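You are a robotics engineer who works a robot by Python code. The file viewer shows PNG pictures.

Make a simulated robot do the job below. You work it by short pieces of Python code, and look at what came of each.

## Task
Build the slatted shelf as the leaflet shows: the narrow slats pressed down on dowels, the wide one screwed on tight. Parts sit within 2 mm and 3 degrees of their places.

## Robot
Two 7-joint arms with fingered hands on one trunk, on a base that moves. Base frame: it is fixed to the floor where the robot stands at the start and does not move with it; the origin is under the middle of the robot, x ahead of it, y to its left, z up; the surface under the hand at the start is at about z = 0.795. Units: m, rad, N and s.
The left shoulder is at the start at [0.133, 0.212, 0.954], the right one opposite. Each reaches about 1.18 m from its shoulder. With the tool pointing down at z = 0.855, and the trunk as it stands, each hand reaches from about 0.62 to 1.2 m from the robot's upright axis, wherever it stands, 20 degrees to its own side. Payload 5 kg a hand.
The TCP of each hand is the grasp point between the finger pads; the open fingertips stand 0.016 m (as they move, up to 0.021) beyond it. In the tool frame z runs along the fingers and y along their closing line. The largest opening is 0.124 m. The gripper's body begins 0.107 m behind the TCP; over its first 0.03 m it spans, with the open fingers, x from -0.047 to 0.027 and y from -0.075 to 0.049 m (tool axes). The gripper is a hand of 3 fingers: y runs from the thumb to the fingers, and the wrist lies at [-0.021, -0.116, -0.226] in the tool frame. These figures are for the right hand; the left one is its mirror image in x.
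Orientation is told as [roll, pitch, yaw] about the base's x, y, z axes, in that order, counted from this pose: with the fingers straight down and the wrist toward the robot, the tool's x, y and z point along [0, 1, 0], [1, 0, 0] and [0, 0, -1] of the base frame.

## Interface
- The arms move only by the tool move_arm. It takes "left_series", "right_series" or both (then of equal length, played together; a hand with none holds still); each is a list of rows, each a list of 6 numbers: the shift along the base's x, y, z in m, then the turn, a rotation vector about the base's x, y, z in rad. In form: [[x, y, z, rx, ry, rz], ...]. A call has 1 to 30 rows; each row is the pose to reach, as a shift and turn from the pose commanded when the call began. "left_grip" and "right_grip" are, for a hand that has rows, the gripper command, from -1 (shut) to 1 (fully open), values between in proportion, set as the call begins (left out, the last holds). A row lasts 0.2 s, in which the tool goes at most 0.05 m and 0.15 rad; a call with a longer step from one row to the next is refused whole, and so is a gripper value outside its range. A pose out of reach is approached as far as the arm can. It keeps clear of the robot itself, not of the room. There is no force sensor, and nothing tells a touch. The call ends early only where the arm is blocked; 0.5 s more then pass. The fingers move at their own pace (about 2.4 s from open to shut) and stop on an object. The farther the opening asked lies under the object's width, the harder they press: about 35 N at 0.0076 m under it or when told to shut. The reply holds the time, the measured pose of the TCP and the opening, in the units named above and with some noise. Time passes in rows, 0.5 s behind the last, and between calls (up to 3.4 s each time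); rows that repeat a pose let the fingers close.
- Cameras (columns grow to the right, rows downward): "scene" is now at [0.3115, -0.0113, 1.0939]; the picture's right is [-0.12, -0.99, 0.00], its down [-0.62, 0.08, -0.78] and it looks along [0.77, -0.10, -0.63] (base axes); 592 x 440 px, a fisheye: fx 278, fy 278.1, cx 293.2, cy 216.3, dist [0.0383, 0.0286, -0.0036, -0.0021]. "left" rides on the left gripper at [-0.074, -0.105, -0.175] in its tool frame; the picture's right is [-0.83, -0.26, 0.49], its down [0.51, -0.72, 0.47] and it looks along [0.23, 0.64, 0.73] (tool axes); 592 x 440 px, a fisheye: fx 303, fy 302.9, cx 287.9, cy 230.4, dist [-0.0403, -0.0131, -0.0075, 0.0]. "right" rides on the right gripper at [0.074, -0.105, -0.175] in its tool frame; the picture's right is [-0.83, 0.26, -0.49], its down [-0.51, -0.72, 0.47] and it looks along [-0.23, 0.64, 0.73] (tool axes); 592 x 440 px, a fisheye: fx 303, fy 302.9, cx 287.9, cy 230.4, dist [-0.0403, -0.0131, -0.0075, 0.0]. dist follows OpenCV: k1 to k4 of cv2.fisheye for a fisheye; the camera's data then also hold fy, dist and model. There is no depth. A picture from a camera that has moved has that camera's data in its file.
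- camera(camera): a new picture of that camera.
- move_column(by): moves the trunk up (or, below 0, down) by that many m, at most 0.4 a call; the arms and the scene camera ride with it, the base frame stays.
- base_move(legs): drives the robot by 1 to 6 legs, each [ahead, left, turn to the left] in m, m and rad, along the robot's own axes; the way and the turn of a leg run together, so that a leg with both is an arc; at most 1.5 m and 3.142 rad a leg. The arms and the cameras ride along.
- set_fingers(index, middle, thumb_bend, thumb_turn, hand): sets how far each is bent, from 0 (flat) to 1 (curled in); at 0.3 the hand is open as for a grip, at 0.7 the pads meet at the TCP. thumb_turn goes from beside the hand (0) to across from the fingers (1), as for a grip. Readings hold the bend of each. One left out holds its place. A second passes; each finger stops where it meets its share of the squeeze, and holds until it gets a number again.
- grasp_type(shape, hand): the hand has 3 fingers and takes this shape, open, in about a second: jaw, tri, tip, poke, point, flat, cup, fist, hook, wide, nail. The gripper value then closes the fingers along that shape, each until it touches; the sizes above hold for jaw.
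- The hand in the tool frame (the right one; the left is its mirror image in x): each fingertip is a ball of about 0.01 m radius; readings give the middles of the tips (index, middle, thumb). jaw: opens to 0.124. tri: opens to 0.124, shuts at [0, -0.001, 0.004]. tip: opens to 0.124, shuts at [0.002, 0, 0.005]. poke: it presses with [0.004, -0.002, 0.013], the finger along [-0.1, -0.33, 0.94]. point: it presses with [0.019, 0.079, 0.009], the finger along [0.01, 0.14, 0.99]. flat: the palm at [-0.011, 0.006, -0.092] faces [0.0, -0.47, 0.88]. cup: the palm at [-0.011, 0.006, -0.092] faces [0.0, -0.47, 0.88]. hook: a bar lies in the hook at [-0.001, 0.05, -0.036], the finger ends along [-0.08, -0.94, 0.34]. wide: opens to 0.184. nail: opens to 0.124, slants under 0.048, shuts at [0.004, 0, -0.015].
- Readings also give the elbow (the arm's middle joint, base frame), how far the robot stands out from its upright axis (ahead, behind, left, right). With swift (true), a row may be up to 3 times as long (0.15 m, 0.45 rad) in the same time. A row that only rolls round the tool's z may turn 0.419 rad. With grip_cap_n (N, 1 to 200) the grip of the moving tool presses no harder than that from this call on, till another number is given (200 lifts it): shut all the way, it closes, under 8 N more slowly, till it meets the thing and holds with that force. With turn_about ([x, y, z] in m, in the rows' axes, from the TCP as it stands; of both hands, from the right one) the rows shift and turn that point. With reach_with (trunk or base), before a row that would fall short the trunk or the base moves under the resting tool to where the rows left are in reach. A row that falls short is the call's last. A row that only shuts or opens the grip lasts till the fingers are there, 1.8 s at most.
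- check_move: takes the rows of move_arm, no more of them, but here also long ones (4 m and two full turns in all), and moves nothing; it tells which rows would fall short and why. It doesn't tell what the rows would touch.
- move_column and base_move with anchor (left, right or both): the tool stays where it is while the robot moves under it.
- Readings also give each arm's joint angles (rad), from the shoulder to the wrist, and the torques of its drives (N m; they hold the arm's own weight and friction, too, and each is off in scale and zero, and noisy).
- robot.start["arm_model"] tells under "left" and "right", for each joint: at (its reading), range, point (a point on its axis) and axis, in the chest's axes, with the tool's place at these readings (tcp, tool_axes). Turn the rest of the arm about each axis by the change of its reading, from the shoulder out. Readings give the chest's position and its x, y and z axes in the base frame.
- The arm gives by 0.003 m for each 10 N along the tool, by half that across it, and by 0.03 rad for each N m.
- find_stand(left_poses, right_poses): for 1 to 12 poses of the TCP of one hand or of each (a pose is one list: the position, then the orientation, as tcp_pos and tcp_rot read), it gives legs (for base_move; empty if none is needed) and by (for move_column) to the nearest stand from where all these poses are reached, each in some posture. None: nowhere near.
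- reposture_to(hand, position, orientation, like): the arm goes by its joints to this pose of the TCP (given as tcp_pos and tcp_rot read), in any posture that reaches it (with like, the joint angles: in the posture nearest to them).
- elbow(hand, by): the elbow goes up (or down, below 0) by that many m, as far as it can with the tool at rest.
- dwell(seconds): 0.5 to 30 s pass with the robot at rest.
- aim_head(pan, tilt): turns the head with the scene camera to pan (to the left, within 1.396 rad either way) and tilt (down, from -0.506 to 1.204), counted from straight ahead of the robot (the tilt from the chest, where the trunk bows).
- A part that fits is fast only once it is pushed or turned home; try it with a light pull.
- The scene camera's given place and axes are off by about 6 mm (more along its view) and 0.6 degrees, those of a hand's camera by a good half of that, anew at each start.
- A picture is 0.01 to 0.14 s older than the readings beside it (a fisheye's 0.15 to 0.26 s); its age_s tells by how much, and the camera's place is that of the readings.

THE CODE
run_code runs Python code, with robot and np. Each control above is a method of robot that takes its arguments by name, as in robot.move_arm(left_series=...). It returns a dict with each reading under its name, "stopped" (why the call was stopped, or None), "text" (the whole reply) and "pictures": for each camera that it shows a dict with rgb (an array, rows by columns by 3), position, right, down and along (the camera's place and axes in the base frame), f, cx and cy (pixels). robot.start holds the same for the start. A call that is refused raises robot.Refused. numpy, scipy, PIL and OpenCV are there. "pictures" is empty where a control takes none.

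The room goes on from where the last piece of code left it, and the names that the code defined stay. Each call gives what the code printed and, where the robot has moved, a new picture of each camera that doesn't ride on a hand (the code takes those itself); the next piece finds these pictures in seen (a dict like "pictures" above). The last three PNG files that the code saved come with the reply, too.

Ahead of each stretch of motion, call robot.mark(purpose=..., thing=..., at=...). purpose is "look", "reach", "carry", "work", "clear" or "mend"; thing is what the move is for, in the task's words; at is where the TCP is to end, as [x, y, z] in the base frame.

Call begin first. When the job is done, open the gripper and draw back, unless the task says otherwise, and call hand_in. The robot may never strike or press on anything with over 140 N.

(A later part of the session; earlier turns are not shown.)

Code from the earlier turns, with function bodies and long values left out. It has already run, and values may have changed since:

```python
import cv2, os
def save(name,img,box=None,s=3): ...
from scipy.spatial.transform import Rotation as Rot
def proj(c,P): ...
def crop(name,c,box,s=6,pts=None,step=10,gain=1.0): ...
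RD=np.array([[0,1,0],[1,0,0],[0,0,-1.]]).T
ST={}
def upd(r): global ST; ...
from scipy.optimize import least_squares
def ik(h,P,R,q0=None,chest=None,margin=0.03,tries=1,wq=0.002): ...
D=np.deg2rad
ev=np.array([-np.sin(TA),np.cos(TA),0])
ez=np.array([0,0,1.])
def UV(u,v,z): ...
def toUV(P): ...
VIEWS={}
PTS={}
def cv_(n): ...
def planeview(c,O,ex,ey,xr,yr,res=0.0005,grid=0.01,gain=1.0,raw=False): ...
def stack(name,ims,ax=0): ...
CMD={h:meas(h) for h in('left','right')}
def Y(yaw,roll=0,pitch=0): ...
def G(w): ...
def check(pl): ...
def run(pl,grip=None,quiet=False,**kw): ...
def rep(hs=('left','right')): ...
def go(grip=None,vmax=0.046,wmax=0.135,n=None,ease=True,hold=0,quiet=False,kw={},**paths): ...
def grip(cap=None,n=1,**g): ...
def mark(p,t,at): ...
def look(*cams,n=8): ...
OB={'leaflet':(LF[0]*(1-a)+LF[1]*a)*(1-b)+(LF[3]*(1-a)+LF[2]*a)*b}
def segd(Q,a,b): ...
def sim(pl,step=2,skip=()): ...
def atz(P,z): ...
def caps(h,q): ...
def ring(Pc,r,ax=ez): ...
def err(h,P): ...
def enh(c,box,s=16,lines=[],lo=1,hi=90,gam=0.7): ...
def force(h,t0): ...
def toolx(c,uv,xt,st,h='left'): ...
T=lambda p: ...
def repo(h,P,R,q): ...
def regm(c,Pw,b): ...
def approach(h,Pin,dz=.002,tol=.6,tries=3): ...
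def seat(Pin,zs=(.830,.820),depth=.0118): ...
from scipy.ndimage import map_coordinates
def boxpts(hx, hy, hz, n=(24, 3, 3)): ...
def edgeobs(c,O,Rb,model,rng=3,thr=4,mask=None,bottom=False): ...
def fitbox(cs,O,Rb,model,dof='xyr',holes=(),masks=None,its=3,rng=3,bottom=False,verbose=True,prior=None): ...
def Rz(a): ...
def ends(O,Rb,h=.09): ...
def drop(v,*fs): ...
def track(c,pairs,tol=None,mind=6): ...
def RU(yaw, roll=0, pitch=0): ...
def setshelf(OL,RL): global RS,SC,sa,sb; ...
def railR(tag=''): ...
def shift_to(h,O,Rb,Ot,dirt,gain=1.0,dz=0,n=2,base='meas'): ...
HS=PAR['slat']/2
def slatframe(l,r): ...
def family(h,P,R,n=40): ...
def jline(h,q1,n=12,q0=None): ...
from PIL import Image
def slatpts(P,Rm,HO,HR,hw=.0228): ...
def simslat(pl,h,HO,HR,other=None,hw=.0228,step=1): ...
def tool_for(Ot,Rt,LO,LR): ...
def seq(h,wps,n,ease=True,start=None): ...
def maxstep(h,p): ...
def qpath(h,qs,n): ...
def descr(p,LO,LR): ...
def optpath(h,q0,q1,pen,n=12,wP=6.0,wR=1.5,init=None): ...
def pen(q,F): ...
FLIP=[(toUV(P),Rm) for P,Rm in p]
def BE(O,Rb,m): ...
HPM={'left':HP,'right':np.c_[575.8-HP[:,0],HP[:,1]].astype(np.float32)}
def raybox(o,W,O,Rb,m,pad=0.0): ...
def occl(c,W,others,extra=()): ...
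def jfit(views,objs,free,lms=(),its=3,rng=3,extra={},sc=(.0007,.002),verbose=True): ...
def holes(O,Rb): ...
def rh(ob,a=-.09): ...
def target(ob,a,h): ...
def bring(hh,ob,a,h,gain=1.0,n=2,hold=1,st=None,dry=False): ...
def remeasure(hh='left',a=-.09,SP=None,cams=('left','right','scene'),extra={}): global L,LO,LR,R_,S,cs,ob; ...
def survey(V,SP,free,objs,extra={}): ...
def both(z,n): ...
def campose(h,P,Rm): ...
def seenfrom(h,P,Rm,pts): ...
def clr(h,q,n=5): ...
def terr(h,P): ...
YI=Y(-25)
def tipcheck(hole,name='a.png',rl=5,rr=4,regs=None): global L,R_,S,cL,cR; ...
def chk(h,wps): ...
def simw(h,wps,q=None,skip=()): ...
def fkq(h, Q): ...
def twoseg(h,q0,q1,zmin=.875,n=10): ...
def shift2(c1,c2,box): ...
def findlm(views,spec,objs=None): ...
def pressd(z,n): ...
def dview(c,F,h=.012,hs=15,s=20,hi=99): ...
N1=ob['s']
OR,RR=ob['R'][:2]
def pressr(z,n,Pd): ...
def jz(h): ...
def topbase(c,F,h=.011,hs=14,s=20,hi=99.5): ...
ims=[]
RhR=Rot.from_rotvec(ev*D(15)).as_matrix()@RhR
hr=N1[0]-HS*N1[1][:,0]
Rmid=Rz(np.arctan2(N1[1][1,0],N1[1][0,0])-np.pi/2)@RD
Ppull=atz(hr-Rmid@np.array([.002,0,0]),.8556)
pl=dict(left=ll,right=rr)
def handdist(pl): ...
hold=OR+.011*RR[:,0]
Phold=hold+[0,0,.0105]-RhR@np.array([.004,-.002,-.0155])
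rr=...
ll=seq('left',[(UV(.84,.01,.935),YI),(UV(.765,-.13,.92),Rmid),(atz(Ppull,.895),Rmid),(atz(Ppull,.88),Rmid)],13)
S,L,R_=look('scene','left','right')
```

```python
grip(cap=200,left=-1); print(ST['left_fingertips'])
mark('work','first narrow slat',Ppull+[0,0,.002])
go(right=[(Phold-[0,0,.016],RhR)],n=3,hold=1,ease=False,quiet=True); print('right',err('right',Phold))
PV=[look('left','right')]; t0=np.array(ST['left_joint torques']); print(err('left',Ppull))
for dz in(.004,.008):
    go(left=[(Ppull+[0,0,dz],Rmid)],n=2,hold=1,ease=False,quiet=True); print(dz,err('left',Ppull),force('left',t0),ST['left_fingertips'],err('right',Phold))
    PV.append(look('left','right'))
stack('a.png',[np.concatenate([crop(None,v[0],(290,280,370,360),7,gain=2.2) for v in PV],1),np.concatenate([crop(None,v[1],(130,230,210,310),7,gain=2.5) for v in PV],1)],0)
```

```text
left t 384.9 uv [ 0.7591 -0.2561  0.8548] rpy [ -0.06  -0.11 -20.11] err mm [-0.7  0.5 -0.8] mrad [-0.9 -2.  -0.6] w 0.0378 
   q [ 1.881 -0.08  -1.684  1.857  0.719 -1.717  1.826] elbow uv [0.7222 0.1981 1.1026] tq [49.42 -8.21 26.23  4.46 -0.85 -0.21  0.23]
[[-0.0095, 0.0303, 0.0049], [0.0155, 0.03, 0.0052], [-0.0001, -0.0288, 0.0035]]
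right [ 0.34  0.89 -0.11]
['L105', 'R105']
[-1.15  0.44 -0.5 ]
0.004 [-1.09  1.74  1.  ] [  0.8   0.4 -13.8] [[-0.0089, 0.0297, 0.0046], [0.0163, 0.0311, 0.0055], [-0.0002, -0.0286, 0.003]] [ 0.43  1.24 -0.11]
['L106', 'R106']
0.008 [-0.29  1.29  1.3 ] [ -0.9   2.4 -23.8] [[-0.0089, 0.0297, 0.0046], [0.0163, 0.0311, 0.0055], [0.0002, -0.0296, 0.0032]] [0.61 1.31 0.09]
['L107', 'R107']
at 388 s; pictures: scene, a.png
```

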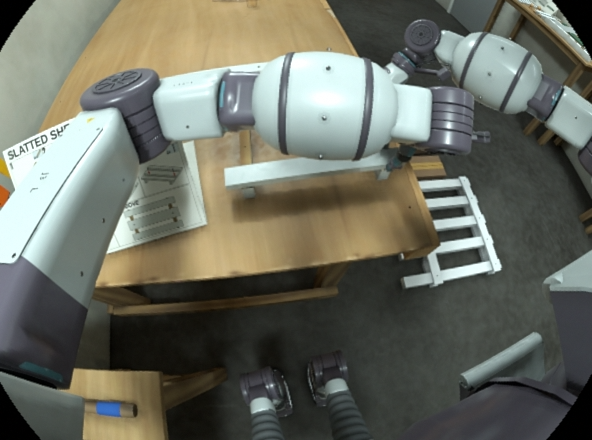

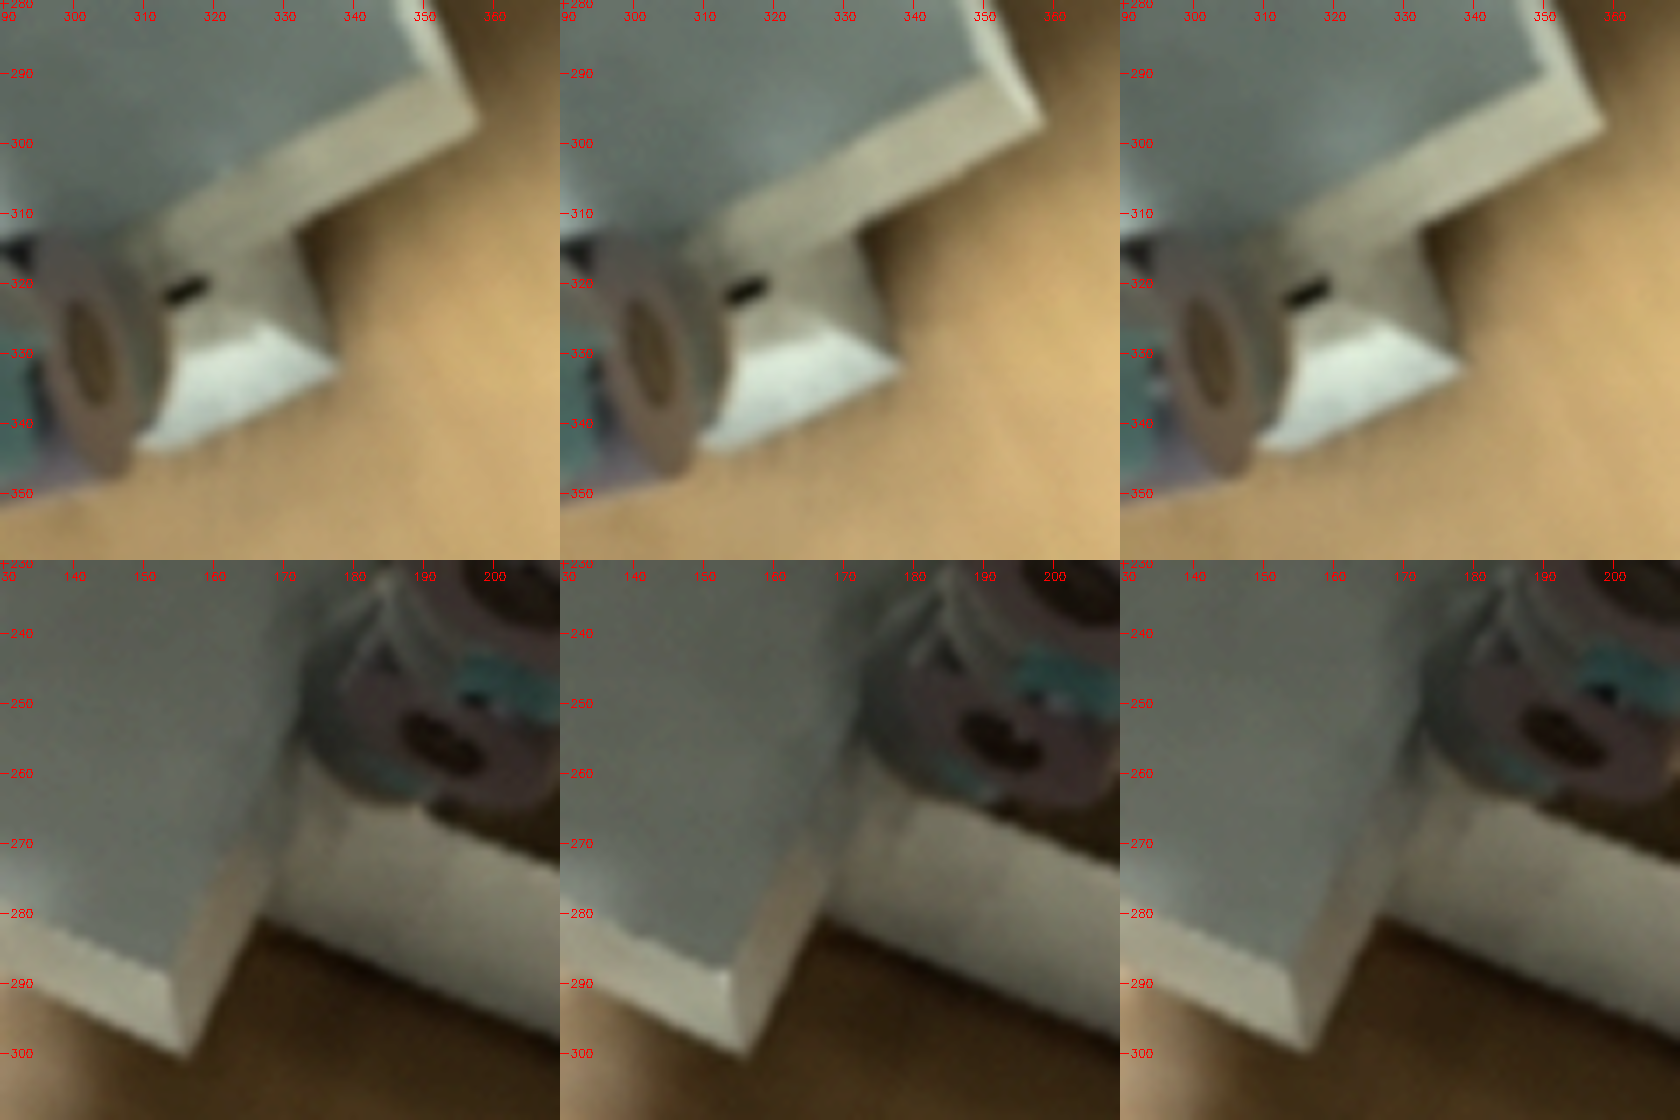

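```python
mark('clear','first narrow slat',Ppull)
go(left=[(Ppull,Rmid)],right=[(Phold+[0,0,.001],RhR)],n=3,ease=False,quiet=True)
run({'left':[CMD['left']]},dict(left=G(.060)),quiet=True); print(ST['left_fingertips'])
LP=OB['leaflet']; c0=LP.mean(0); U,sv,Vt=np.linalg.svd(LP-c0); print(sv,toUV(Vt),toUV(LP).min(0),toUV(LP).max(0),len(LP))
print(toUV(LP[[0,1,2,-2,-1]]))
```

```text
[[-0.0078, 0.0406, 0.0051], [0.0165, 0.0393, 0.005], [0.0005, -0.0405, 0.0027]]
[4.5052 3.2778 0.0225] [[ 0.1792 -0.9838 -0.0037]
 [-0.6854 -0.1221 -0.7179]
 [-0.7058 -0.1312  0.6962]] [0.5908 0.1581 0.797 ] [0.8741 0.6107 1.014 ] 1320
[[0.8016 0.6107 1.014 ]
 [0.8033 0.601  1.014 ]
 [0.805  0.5913 1.014 ]
 [0.6698 0.1676 0.797 ]
 [0.6717 0.1581 0.797 ]]
at 391 s; pictures: scene
```

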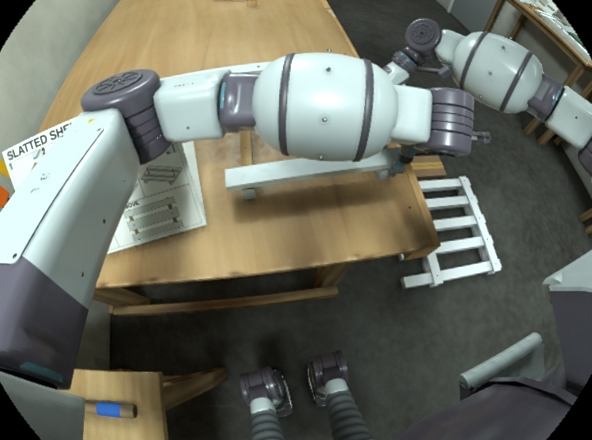

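```python
lx=Vt[0]*np.sign(-(Vt[0]@ev)); ly=Vt[1]*np.sign(Vt[1][2]); ln=np.cross(lx,ly); L0_=c0
print(toUV(lx),toUV(ly),toUV(ln))
def leafres(c,x,y):
    p_=L0_+x*lx+y*ly; uv=proj(c,p_); 
    if not(5<uv[0]<587 and 5<uv[1]<435) or (c['position']-p_)@ln<0: return 9
    if occl(c,p_[None],[])[0]: return 9
    J=np.stack([proj(c,p_+1e-3*lx)-uv,proj(c,p_+1e-3*ly)-uv]); return 1/np.linalg.svd(J)[1][-1]
for nm,(x,y) in dict(p4=(.16,.075),p6=(-.05,-.01),p3=(.05,.075)).items():
    print(nm,sorted((round(leafres(cv_(c),x,y),2),n) for n,c in VIEWS.items() if 'st' in c and 'left_joint angles' in c['st'])[:10])
im=planeview(cv_(VIEWS['S57']),L0_,lx,ly,(-.23,.23),(-.16,.16),res=.0003,grid=0); Image.fromarray(im).save('a.png')
```

```text
[ 0.1792 -0.9838 -0.0037] [0.6854 0.1221 0.7179] [-0.7058 -0.1312  0.6962]
p4 [(np.float64(2.07), 'S43'), (np.float64(2.07), 'S51'), (np.float64(2.07), 'S53'), (np.float64(2.07), 'S54'), (np.float64(2.07), 'S55'), (np.float64(2.07), 'S57'), (np.float64(2.07), 'S58'), (np.float64(2.07), 'S60'), (np.float64(2.07), 'S61'), (np.float64(2.07), 'S62')]
p6 [(np.float64(2.29), 'L47'), (np.float64(2.29), 'L48'), (np.float64(2.29), 'L49'), (np.float64(2.29), 'L50'), (np.float64(2.29), 'L51'), (np.float64(2.29), 'L53'), (np.float64(2.29), 'L54'), (np.float64(2.29), 'L55'), (np.float64(2.29), 'L57'), (np.float64(2.58), 'S51')]
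p3 [(np.float64(1.44), 'L47'), (np.float64(1.44), 'L48'), (np.float64(1.44), 'L49'), (np.float64(1.44), 'L50'), (np.float64(1.44), 'L51'), (np.float64(1.44), 'L53'), (np.float64(1.44), 'L54'), (np.float64(1.44), 'L55'), (np.float64(1.44), 'L57'), (np.float64(2.26), 'S51')]
at 391 s; pictures: a.png
```

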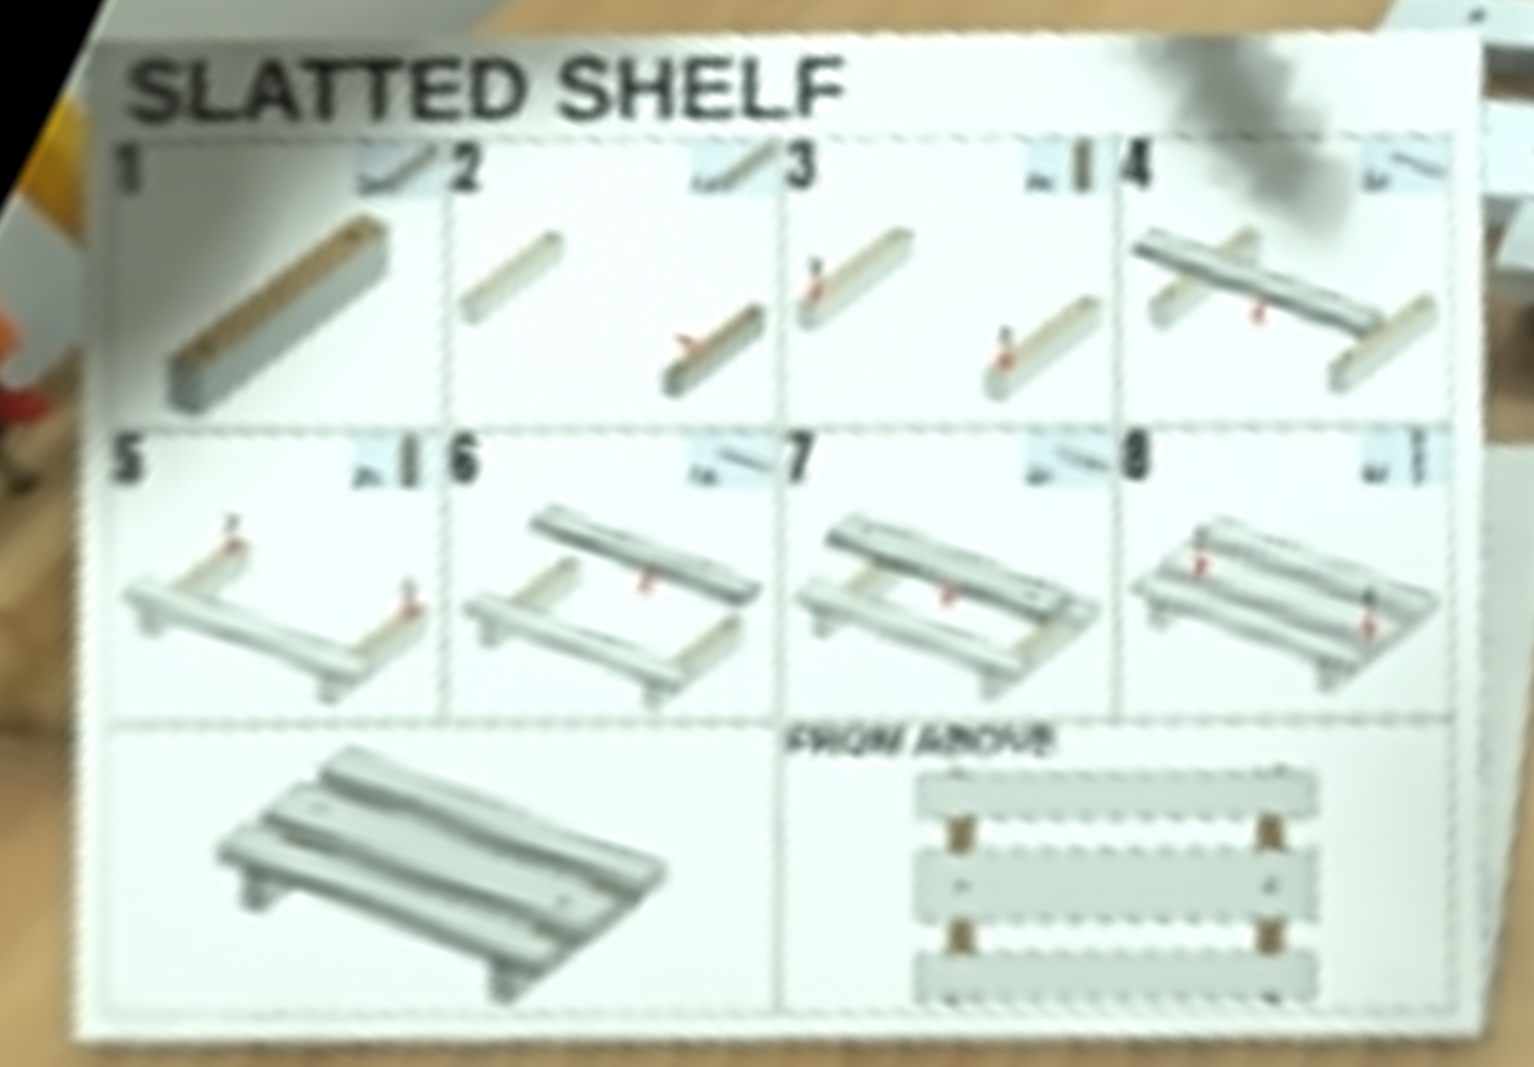

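```python
def LW(px,py): return L0_+(-.23+.0003*px)*lx+(.16-.0003*py)*ly
TG=[LW(1345,365),LW(1168,300)]; print(toUV(np.array(TG)))
def resat(c,p_):
    uv=proj(c,p_)
    if not(25<uv[0]<567 and 25<uv[1]<415) or np.hypot(uv[0]-290,uv[1]-225)>270 or cv2.pointPolygonTest(HPM['right'],(float(uv[0]),float(uv[1])),True)>-15: return 9
    J=np.stack([proj(c,p_+1e-3*lx)-uv,proj(c,p_+1e-3*ly)-uv]); return 1/np.linalg.norm(J[1])*.7+.3/np.linalg.norm(J[0])
def handcaps(P,R,s=1):
    T=lambda x,y,z:P+R@np.array([s*x,y,z])
    return {'hand':(T(-.021,-.116,-.226),T(-.01,-.025,-.115),.045),'cam':(T(.074,-.105,-.175),T(.075,-.113,-.2),.022),'camarm':(T(.075,-.113,-.2),T(-.021,-.116,-.2),.015),'thumb':(T(0,-.055,-.1),T(0,-.04,0),.022),'fing':(T(0,.045,-.1),T(0,.045,0),.032)}
rs=np.random.RandomState(0); best=[]
for i in range(6000):
    P_=UV(rs.uniform(.78,.98),rs.uniform(.02,.16),rs.uniform(.875,1.0)); e=(rs.uniform(-30,50),rs.uniform(-25,35),rs.uniform(-35,15)); R__=RU(*e); c=campose('right',P_,R__)
    r1=resat(c,TG[0])
    if r1>.6: continue
    d=min(segd(LP,a,b)-r for a,b,r in handcaps(P_,R__).values())
    if d>.035: best.append((round(r1,3),round(resat(c,TG[1]),3),round(d,3),np.round(toUV(P_),3).tolist(),np.round(e).tolist(),np.round(proj(c,TG[0])).tolist()))
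for b in sorted(best)[:15]: print(b)
print(); 
for b in sorted(best,key=lambda b:b[0]+b[1])[:10]: print(b)
```

```text
[[0.8002 0.2177 0.9411]
 [0.8041 0.2723 0.9553]]
(np.float64(0.278), 9, np.float64(0.051), [0.901, 0.08, 0.879], [-4.0, -10.0, -16.0], [31.0, 198.0])
(np.float64(0.285), 9, np.float64(0.048), [0.911, 0.08, 0.88], [-3.0, -7.0, -29.0], [55.0, 112.0])
(np.float64(0.309), 9, np.float64(0.045), [0.911, 0.115, 0.88], [-16.0, 25.0, -26.0], [81.0, 367.0])
(np.float64(0.321), 9, np.float64(0.043), [0.905, 0.104, 0.888], [-11.0, 3.0, -18.0], [70.0, 338.0])
(np.float64(0.327), 9, np.float64(0.052), [0.832, 0.067, 0.919], [-29.0, -15.0, -32.0], [111.0, 185.0])
(np.float64(0.329), 9, np.float64(0.05), [0.824, 0.055, 0.891], [-29.0, -18.0, -4.0], [42.0, 273.0])
(np.float64(0.331), 9, np.float64(0.043), [0.894, 0.086, 0.945], [-10.0, -19.0, -29.0], [64.0, 259.0])
(np.float64(0.331), 9, np.float64(0.045), [0.826, 0.081, 0.88], [-27.0, -6.0, -11.0], [97.0, 233.0])
(np.float64(0.337), 9, np.float64(0.036), [0.947, 0.135, 0.9], [21.0, -10.0, -30.0], [74.0, 142.0])
(np.float64(0.338), 9, np.float64(0.044), [0.904, 0.084, 0.91], [6.0, -19.0, -16.0], [58.0, 171.0])
(np.float64(0.338), 9, np.float64(0.053), [0.863, 0.065, 0.894], [-23.0, -12.0, -10.0], [41.0, 313.0])
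(np.float64(0.34), 9, np.float64(0.056), [0.853, 0.065, 0.881], [-16.0, -8.0, -27.0], [100.0, 110.0])
(np.float64(0.35), 9, np.float64(0.037), [0.876, 0.093, 0.924], [-26.0, 6.0, -32.0], [115.0, 357.0])
(np.float64(0.351), 9, np.float64(0.039), [0.829, 0.079, 0.892], [-30.0, -15.0, -7.0], [107.0, 294.0])
(np.float64(0.356), 9, np.float64(0.058), [0.914, 0.11, 0.883], [1.0, 12.0, -35.0], [57.0, 208.0])

(np.float64(0.435), np.float64(0.464), np.float64(0.043), [0.857, 0.104, 0.926], [-7.0, -9.0, -23.0], [125.0, 239.0])
(np.float64(0.484), np.float64(0.446), np.float64(0.036), [0.856, 0.098, 0.959], [-7.0, -24.0, -15.0], [104.0, 253.0])
(np.float64(0.494), np.float64(0.436), np.float64(0.051), [0.829, 0.095, 0.966], [-21.0, -21.0, -24.0], [110.0, 256.0])
(np.float64(0.484), np.float64(0.479), np.float64(0.047), [0.799, 0.095, 0.904], [-15.0, -11.0, 3.0], [135.0, 197.0])
(np.float64(0.49), np.float64(0.498), np.float64(0.049), [0.802, 0.077, 0.926], [-4.0, -23.0, 2.0], [138.0, 144.0])
(np.float64(0.45), np.float64(0.538), np.float64(0.047), [0.867, 0.113, 0.891], [5.0, -0.0, -8.0], [113.0, 224.0])
(np.float64(0.434), np.float64(0.561), np.float64(0.045), [0.867, 0.119, 0.878], [1.0, 10.0, -23.0], [126.0, 202.0])
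(np.float64(0.488), np.float64(0.512), np.float64(0.039), [0.883, 0.111, 0.929], [6.0, -11.0, -9.0], [96.0, 258.0])
(np.float64(0.417), np.float64(0.594), np.float64(0.036), [0.921, 0.153, 0.885], [25.0, 4.0, -18.0], [89.0, 225.0])
(np.float64(0.454), np.float64(0.56), np.float64(0.044), [0.877, 0.126, 0.901], [7.0, 5.0, -22.0], [127.0, 233.0])
at 391 s; pictures: none, as the robot has not moved
```

```python
Pv,Rv=UV(.868,.092,.892),RU(-6,-6,-16); c=campose('right',Pv,Rv)
print([ (resat(c,t),proj(c,t)) for t in TG],{k:round(segd(LP,a,b)-r,3) for k,(a,b,r) in handcaps(Pv,Rv).items()},toUV(c['position']))
Pw,Rw=UV(.80,.33,1.19),RU(0,-45)
ll=seq('left',[(atz(Ppull,.89),Rmid),(UV(.765,-.19,.97),RU(2,-5)),(UV(.785,.05,1.13),RU(0,-25)),(Pw,Rw)],20)
rr=seq('right',[(Phold+[0,0,.03],RhR),(UV(.89,-.21,.895),RU(70,0,8)),(UV(.89,-.06,.90),RU(25,0,-4)),(UV(.875,.04,.895),RU(0,-4,-13)),(Pv,Rv)],20)
pl=dict(left=ll+[ll[-1]]*5,right=[CMD['right']]*3+rr+[rr[-1]]*2); print(maxstep('left',pl['left']),maxstep('right',pl['right'])); check(pl); sim(pl); handdist(pl)
```

```text
[(np.float64(0.36482467581717243), array([ 94.3996, 208.678 ])), (9, array([ 19.5929, 107.4094]))] {'hand': np.float64(0.049), 'cam': np.float64(0.088), 'camarm': np.float64(0.119), 'thumb': np.float64(0.055), 'fing': np.float64(0.061)} [0.7286 0.1941 1.0234]
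(np.float64(0.03894263564949354), np.float64(0.04934618341097766)) (np.float64(0.03126143132622325), np.float64(0.10571251746776751))
every row is in reach
left fingertips at the last pose, as now bent (base frame): [[0.899, -0.017, 1.192], [0.905, -0.001, 1.175], [0.827, 0.02, 1.188]]
right fingertips at the last pose, as now bent (base frame): [[0.844, -0.232, 0.907], [0.817, -0.234, 0.955], [0.831, -0.231, 0.906]]
left ['98 elb/le', '102 elb/le', '110 elb/le', '125 elb/le', '147 elb/or', '138 elb/or', '132 fing/le', '114 elb/wa', '93 elb/wa', '87 elb/wa', '87 elb/wa', '87 elb/wa', '87 elb/wa'] 
  q [ 1.5373  1.3502 -0.6453  2.0644  1.8461 -1.0099  0.8112] elbow [0.3194 0.6884 1.1631]
right ['369 fing/le', '368 fing/le', '357 fing/le', '331 fing/le', '311 fing/le', '285 fing/le', '252 fing/le', '218 fing/le', '179 fing/le', '128 cam/le', '65 hand/le', '52 hand/le', '52 hand/le'] 
  q [ 1.6374  0.445  -1.4033  2.1135  0.2529 -1.9426  1.4993] elbow [ 0.7284 -0.329   1.0145]
['27 fing/fing', '32 fing/fing', '31 fing/fing', '30 fing/fing', '37 fing/fing', '53 fing/fing', '72 fing/fing', '93 fing/fing', '118 fing/fing', '144 fing/fing', '168 fing/fing', '189 fing/fing', '209 fing/fing', '222 fing/cam', '232 fing/cam', '243 fing/cam', '251 thumb/cam', '259 thumb/cam', '255 thumb/cam', '237 thumb/cam', '206 thumb/cam', '187 thumb/cam', '179 thumb/cam', '179 thumb/cam', '179 thumb/cam']
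at 393 s; pictures: scene
```

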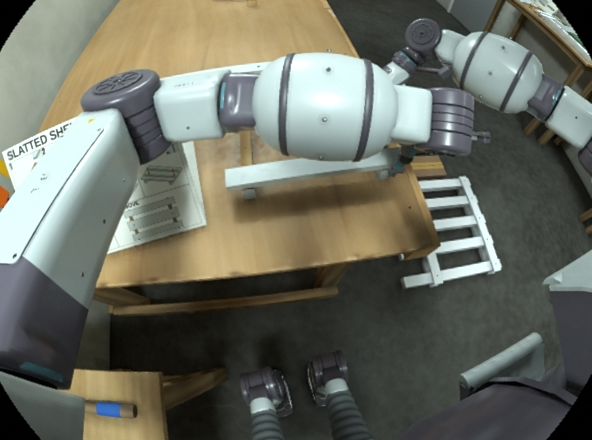

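```python
mark('look','leaflet',Pv)
run(pl,dict(left=G(.072)))
R_=look('right',n=24); Rleaf=R_
Image.fromarray(R_['rgb']).resize((1184,880),Image.BICUBIC).save('a.png')
c=cv_(R_); im=planeview(c,L0_,lx,ly,(.10,.21),(.03,.125),res=.0001,grid=0,raw=True)[0]
lo,hi=np.percentile(im,1),np.percentile(im,98); Image.fromarray((np.clip((im-lo)/(hi-lo),0,1)*255).astype(np.uint8)).save('b.png')
```

```text
left t 398.2 uv [0.801  0.3305 1.1896] rpy [-44.75   0.06 -22.06] err mm [ 1.   0.5 -0.4] mrad [ 4.4  1.  -1. ] w 0.071 
   q [ 1.599  1.36  -0.719  2.056  1.862 -0.997  0.798] elbow uv [0.3142 0.6893 1.1679] tq [32.07 19.67 25.05 -1.    0.36  2.    0.25]
right t 398.2 uv [0.8685 0.0919 0.892 ] rpy [ -6.25 -15.87 -26.01] err mm [ 0.5 -0.1  0. ] mrad [-0.   0.7  4.7] w 0.0 
   q [ 1.691  0.45  -1.459  2.108  0.3   -1.923  1.552] elbow uv [ 0.7359 -0.3301  1.0355] tq [27.8  -1.27 12.08  8.35 -2.    0.02  0.09]
['R108']
at 400 s; pictures: scene, a.png, b.png
```

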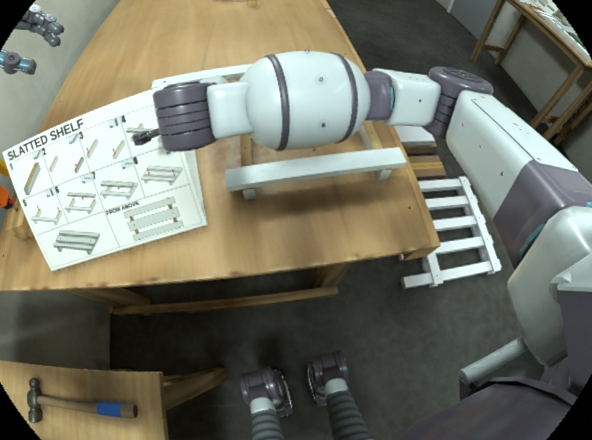

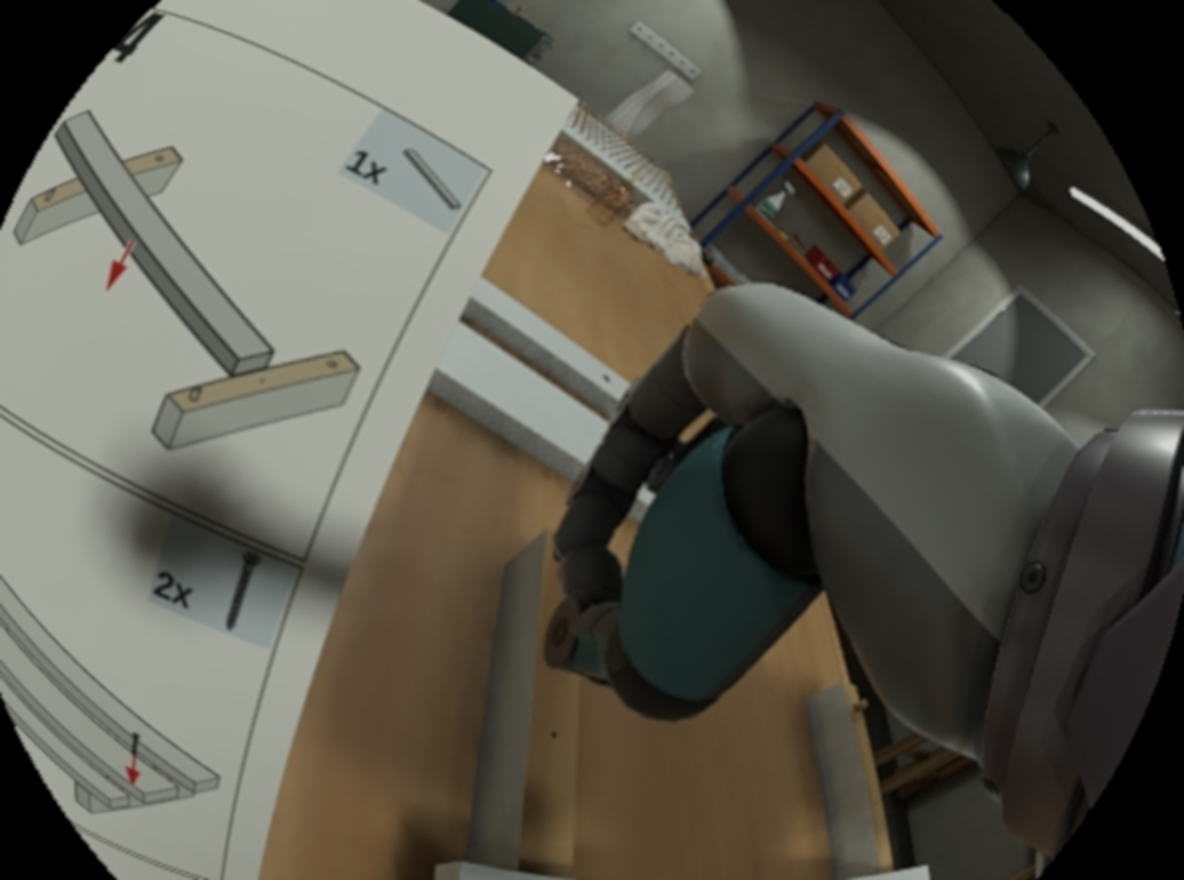

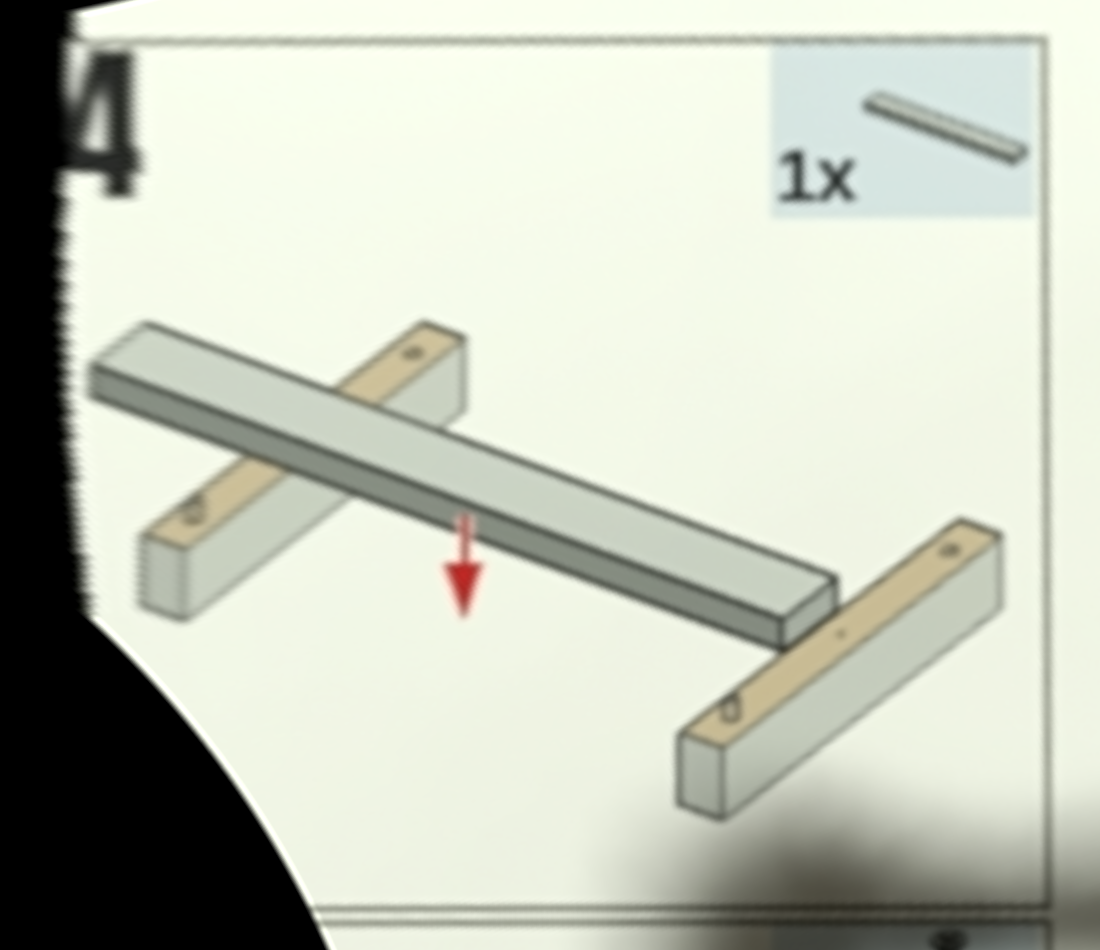

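```python
im,xs,ys=planeview(c,L0_,lx,ly,(.165,.181),(.041,.060),res=.00002,grid=0,raw=True)
g=im.mean(2); lo,hi=np.percentile(im,.3),np.percentile(im,99); v=(np.clip((im-lo)/(hi-lo),0,1)*255).astype(np.uint8)
for i in range(0,950,50): cv2.line(v,(0,i),(10,i),(255,0,0),1); cv2.putText(v,str(i),(12,i+4),0,.4,(255,0,0),1)
for i in range(0,800,50): cv2.line(v,(i,0),(i,10),(255,0,0),1); cv2.putText(v,str(i),(i-10,22),0,.4,(255,0,0),1)
im2,_,_=planeview(c,L0_,lx,ly,(.187,.203),(.061,.080),res=.00002,grid=0,raw=True); v2=(np.clip((im2-lo)/(hi-lo),0,1)*255).astype(np.uint8)
for i in range(0,950,50): cv2.line(v2,(0,i),(10,i),(255,0,0),1); cv2.putText(v2,str(i),(12,i+4),0,.4,(255,0,0),1)
for i in range(0,800,50): cv2.line(v2,(i,0),(i,10),(255,0,0),1); cv2.putText(v2,str(i),(i-10,22),0,.4,(255,0,0),1)
stack('a.png',[v[:949],v2[:949]],1)
```

```text
at 400 s; pictures: a.png
```

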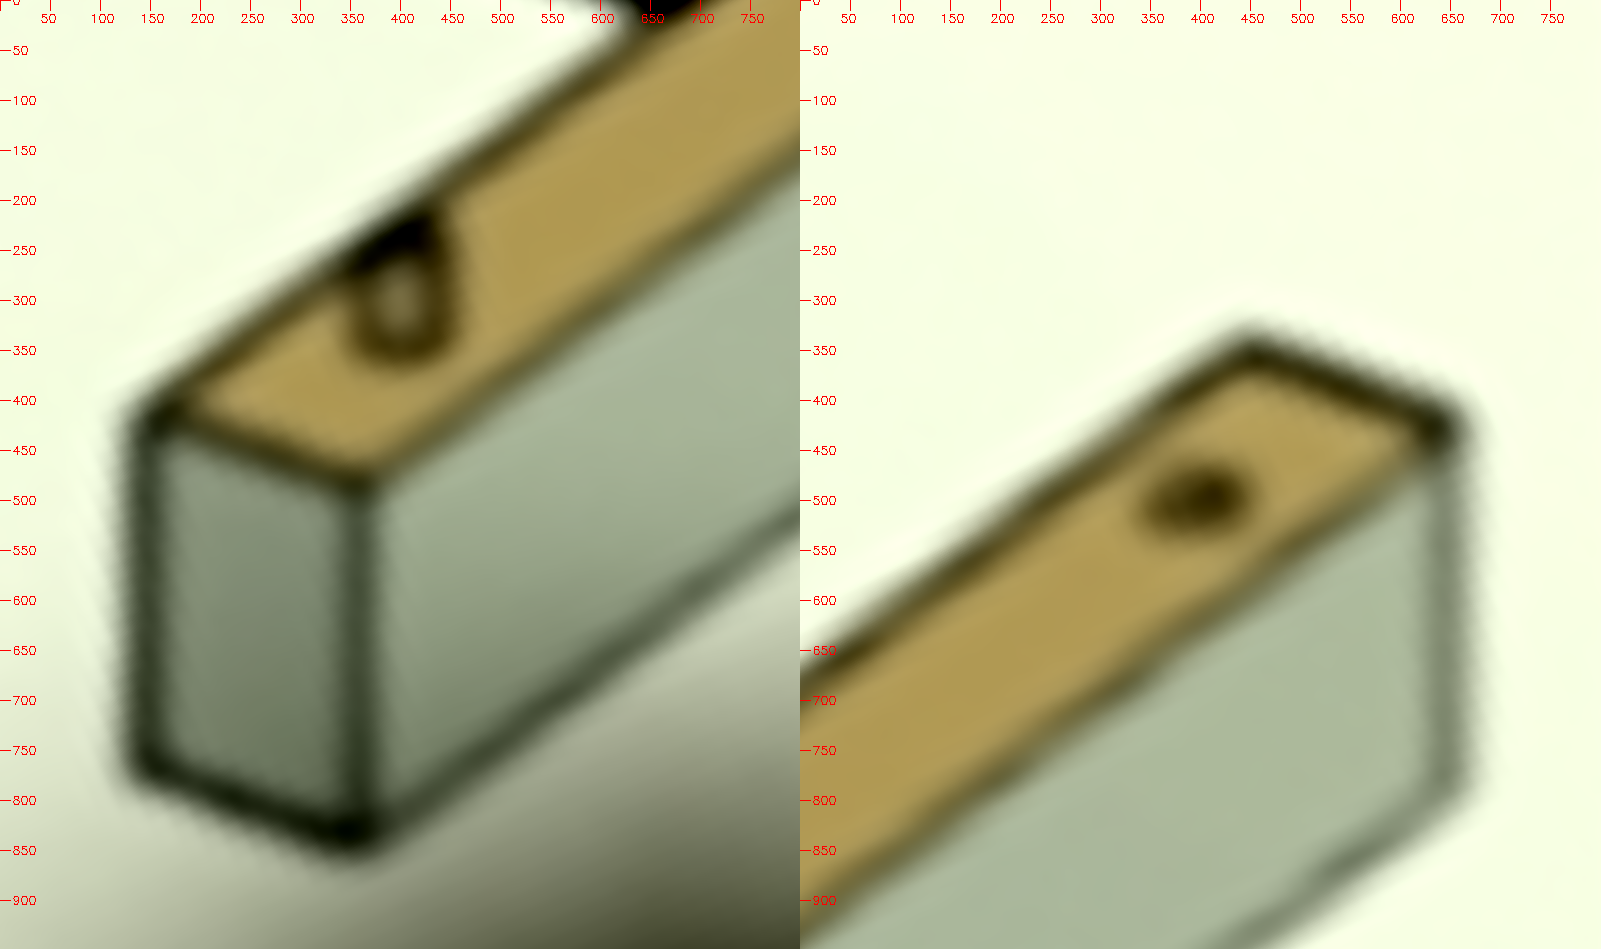

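```python
def dowelfoot(x0,y0):
    im,xs,ys=planeview(c,L0_,lx,ly,(x0,x0+.016),(y0,y0+.019),res=.00002,grid=0,raw=True); return im[:949,:799]
im=dowelfoot(.165,.041); g=im.mean(2)
Yg,Xg=np.mgrid[:g.shape[0],:g.shape[1]]
def ridge(pts,nrm,half=45):
    out=[]
    for p_ in pts:
        t=np.arange(-half,half+1.); pr=map_coordinates(g,[p_[1]+t*nrm[1],p_[0]+t*nrm[0]],order=1)
        def f(x): return x[0]+(x[1]-x[0])*.5*(1+erf((t-x[2])/x[3]/1.414))-x[4]*np.exp(-.5*((t-x[2])/x[3])**2)-pr
        s=least_squares(f,[pr[0],pr[-1],0,18,40]); out.append(np.r_[np.array(p_)+s.x[2]*np.array(nrm),s.x[3],s.x[4]])
    return np.array(out)
from scipy.special import erf
def line(pts): m=pts[:,:2].mean(0); d=np.linalg.svd(pts[:,:2]-m)[2][0]; return m,d
def isect(a,b): t=np.linalg.solve(np.stack([a[1],-b[1]],1),b[0]-a[0]); return a[0]+t[0]*a[1]
n1_=np.array([.6,.8]); lerp=lambda a,b,ts:[np.array(a)+(np.array(b)-np.array(a))*t for t in ts]
e1=ridge(lerp((147,410),(600,75),[.2,.25,.3,.8,.85,.9,.95]),n1_); e2=ridge(lerp((357,484),(800,155),np.linspace(.25,.9,7)),n1_)
e3=ridge(lerp((147,410),(357,484),[.4,.5,.6]),(-.33,.94)); e4=ridge(lerp((147,770),(357,845),[.35,.5,.65]),(-.33,.94)); e5=ridge(lerp((147,410),(147,770),[.3,.5,.7]),(1,0)); e6=ridge(lerp((357,484),(357,845),[.3,.5,.7]),(1,0))
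print(np.round(e1,1),np.round(e3,1),np.round(e4,1),np.round(e5,1),np.round(e6,1))
l1,l2,l5,l6=line(e1),line(e2),line(e5),line(e6); A_=isect(l1,l5); B_=isect(l2,l6); print(A_,B_,'height px',e4[:,1].mean()-e3[:,1].mean())
m,d=l1; d=d*np.sign(d[0]); nn=np.array([-d[1],d[0]]); s_=(Xg-m[0])*d[0]+(Yg-m[1])*d[1]; t_=(Xg-m[0])*nn[0]+(Yg-m[1])*nn[1]
sc_=(403-m[0])*d[0]+(280-m[1])*d[1]; ok=(s_-sc_>115)&(s_-sc_<200)
tb=np.round(t_).astype(int); prof={k:g[ok&(tb==k)].mean() for k in range(-110,190)}
bg=np.vectorize(lambda k:prof[min(189,max(-110,k))])(tb); df=(g-bg)[130:420,290:520]
v=np.clip(160+df*4,0,255).astype(np.uint8); v=cv2.cvtColor(cv2.resize(v,None,fx=3,fy=3),cv2.COLOR_GRAY2RGB)
for y in range(150,420,25): cv2.line(v,(0,(y-130)*3),(12,(y-130)*3),(255,0,0),1); cv2.putText(v,str(y),(14,(y-130)*3+4),0,.45,(255,0,0),1)
for x in range(300,520,25): cv2.line(v,((x-290)*3,0),((x-290)*3,12),(255,0,0),1); cv2.putText(v,str(x),((x-290)*3-12,26),0,.45,(255,0,0),1)
Image.fromarray(v).save('a.png')
```

```text
[[237.4 342.7  17.7  50. ]
 [258.8 324.3  17.2  46.3]
 [281.5 307.6  17.5  48.7]
 [506.2 137.7  17.1  48.4]
 [528.2 120.1  18.3  47.6]
 [549.8 102.   16.5  44.4]
 [572.6  85.4  16.6  47.6]] [[230.8 440.1  18.   34.5]
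 [251.8 447.5  18.5  35.8]
 [272.8 454.9  18.1  37. ]] [[220.1 797.3  17.5  47. ]
 [251.4 809.3  18.8  46.3]
 [283.1 819.9  19.1  44.8]] [[140.5 518.   19.2  48.5]
 [140.  590.   20.7  47.7]
 [140.4 662.   19.1  45.5]] [[360.  592.3  18.1  27.2]
 [358.7 664.5  19.3  25.4]
 [360.5 736.7  17.8  24.4]]
[140.4674 415.6859] [359.2039 496.7418] height px 361.3166983795562
at 400 s; pictures: a.png
```

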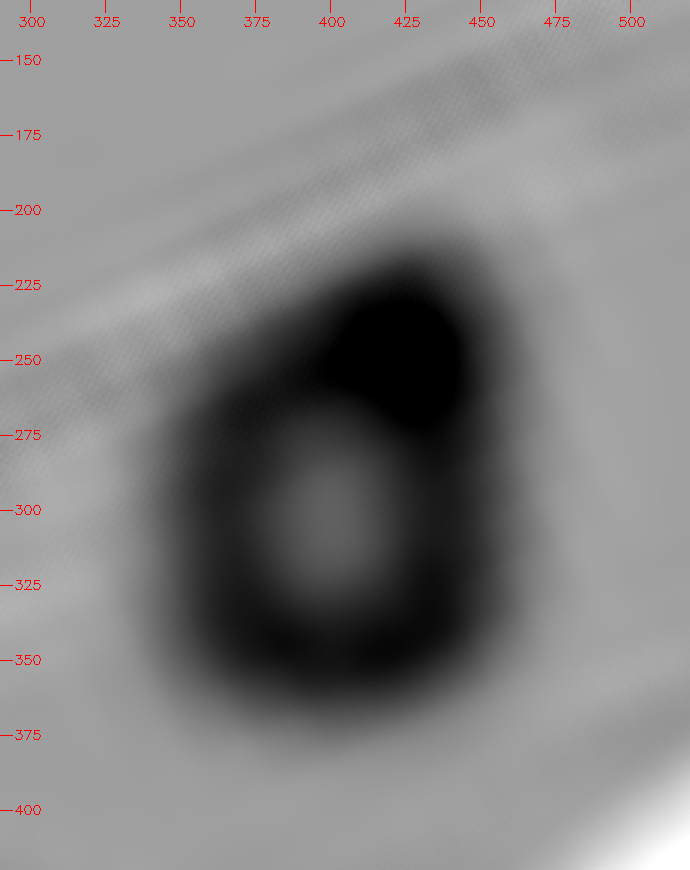

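```python
O2n,d2=slatframe('n2L','n2R'); yn=np.degrees(np.arctan2(d2[1],d2[0]))-90
Pn2=atz(O2n-.016*d2,.8165); Rn2=Y(yn)
Phv,Rhv=UV(1.195,.158,.85),RU(-25); seenfrom('right',Phv,Rhv,[PTS['n2L'],PTS['n2R']])
w1=[(UV(.93,.04,.91),RU(-3,-2,-6))]; w2=[(UV(1.06,.06,.905),RU(-8)),(UV(1.17,.14,.875),RU(-22)),(Phv,Rhv)]
p1=seq('right',w1,4); p2=seq('right',w2,11,start=p1[-1]); p2+=[p2[-1]]
sim(dict(right=p1+p2),step=1); check(dict(right=p1+p2+[(Pn2,Rn2)]))
```

```text
cam [1.131 0.268 1.025]
   [1.193 0.319 0.812] [ 65. 285.] dist 0.23 dir [ 0.27  0.22 -0.94] mask -197
   [1.197 0.009 0.813] [388. 305.] dist 0.34 dir [ 0.19 -0.76 -0.62] mask 19
right ['62 hand/le', '83 cam/le', '85 cam/le', '88 cam/le', '78 cam/le', '70 cam/le', '74 cam/le', '89 cam/le', '111 cam/le', '133 cam/le', '146 hand/le', '136 fore/le', '114 fore/le', '100 fore/le', '94 fore/le', '94 fore/le', '94 fore/le'] 
  q [ 1.8256  0.0029 -1.2848  0.7565  0.5603 -1.3918  1.3327] elbow [ 0.7608 -0.1183  1.0903]
every row is in reach
right fingertips at the last pose, as now bent (base frame): [[1.171, -0.305, 0.832], [1.156, -0.32, 0.881], [1.157, -0.307, 0.833]]
at 402 s; pictures: scene
```

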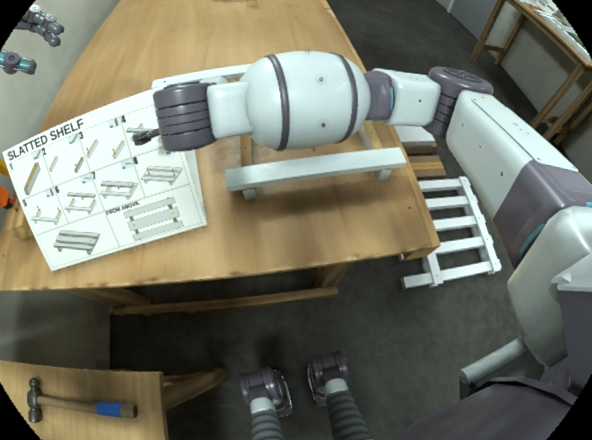

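```python
import inspect
print(len(p1),len(p2),Phv,Pn2,toUV(Pn2),toUV(O2n))
print(FLIP)
```

```text
4 12 [ 1.1672 -0.3012  0.85  ] [ 1.1635 -0.3102  0.8165] [1.195  0.1483 0.8165] [1.1948 0.1643 0.8125]
[(array([ 0.8216, -0.0418,  1.1067]), array([[ 0.0554,  0.873 , -0.4845],
       [ 0.0476, -0.4871, -0.8721],
       [-0.9973,  0.0253, -0.0686]])), (array([ 0.8217, -0.0437,  1.1059]), array([[ 0.1204,  0.8148, -0.5672],
       [ 0.1243, -0.5792, -0.8057],
       [-0.9849,  0.0265, -0.171 ]])), (array([ 0.8207, -0.0474,  1.101 ]), array([[ 0.191 ,  0.7645, -0.6157],
       [ 0.223 , -0.6447, -0.7313],
       [-0.956 ,  0.0024, -0.2936]])), (array([ 0.8183, -0.0532,  1.0925]), array([[ 0.2635,  0.7311, -0.6294],
       [ 0.3334, -0.6813, -0.6518],
       [-0.9052, -0.0381, -0.4232]])), (array([ 0.8147, -0.0609,  1.0791]), array([[ 0.3288,  0.7186, -0.6129],
       [ 0.4468, -0.6901, -0.5694],
       [-0.832 , -0.0866, -0.548 ]])), (array([ 0.8097, -0.0702,  1.0634]), array([[ 0.3842,  0.7263, -0.5701],
       [ 0.5554, -0.6751, -0.4857],
       [-0.7375, -0.13  , -0.6627]])), (array([ 0.8035, -0.0806,  1.0472]), array([[ 0.4262,  0.751 , -0.5043],
       [ 0.6542, -0.6409, -0.4016],
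       [-0.6248, -0.1588, -0.7645]])), (array([ 0.7961, -0.0915,  1.0303]), array([[ 0.4507,  0.7877, -0.4201],
       [ 0.74  , -0.5929, -0.3177],
       [-0.4993, -0.1677, -0.8501]])), (array([ 0.7874, -0.1025,  1.0129]), array([[ 0.4552,  0.8301, -0.3222],
       [ 0.8112, -0.5358, -0.2344],
       [-0.3672, -0.1547, -0.9172]])), (array([ 0.7775, -0.1131,  0.9952]), array([[ 0.4388,  0.8724, -0.2152],
       [ 0.8676, -0.4738, -0.1515],
       [-0.2341, -0.1203, -0.9648]])), (array([ 0.7662, -0.1233,  0.9774]), array([[ 0.4018,  0.9099, -0.1033],
       [ 0.9097, -0.4096, -0.0684],
       [-0.1046, -0.0665, -0.9923]])), (array([ 0.7534, -0.1327,  0.96  ]), array([[ 0.3449,  0.9386,  0.0097],
       [ 0.9385, -0.3451,  0.0155],
       [ 0.018 ,  0.0038, -0.9999]]))]
at 402 s; pictures: none, as the robot has not moved
```

```python
cs=look('scene','left','right')
print(list(cs.keys()) if isinstance(cs,dict) else type(cs))
for k in ['scene','left','right']:
    save(k+'.png',cs[k]['rgb'],s=2)
rep()
```

```text
['S109', 'L109', 'R109']
<class 'list'>
Traceback (most recent call last):
  File "code192", line 4, in <module>
    save(k+'.png',cs[k]['rgb'],s=2)
                  ~~^^^
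TypeError: list indices must be integers or slices, not str
at 407 s; pictures: none, as the robot has not moved
```

```python
for k,c in zip(['scene','left','right'],cs):
    save(k+'.png',c['rgb'],s=2)
rep()
print(cs[0].keys())
```

```text
left t 398.2 uv [0.801  0.3305 1.1896] rpy [-44.75   0.06 -22.06] err mm [ 1.   0.5 -0.4] mrad [ 4.4  1.  -1. ] w 0.071 
   q [ 1.599  1.36  -0.719  2.056  1.862 -0.997  0.798] elbow uv [0.3142 0.6893 1.1679] tq [32.07 19.67 25.05 -1.    0.36  2.    0.25]
right t 398.2 uv [0.8685 0.0919 0.892 ] rpy [ -6.25 -15.87 -26.01] err mm [ 0.5 -0.1  0. ] mrad [-0.   0.7  4.7] w 0.0 
   q [ 1.691  0.45  -1.459  2.108  0.3   -1.923  1.552] elbow uv [ 0.7359 -0.3301  1.0355] tq [27.8  -1.27 12.08  8.35 -2.    0.02  0.09]
dict_keys(['position', 'right', 'down', 'along', 'f', 'cx', 'cy', 'fy', 'dist', 'model', 'age_s', 'rgb', 'f32', 'cam', 'name', 'st'])
at 407 s; pictures: scene.png, left.png, right.png
```

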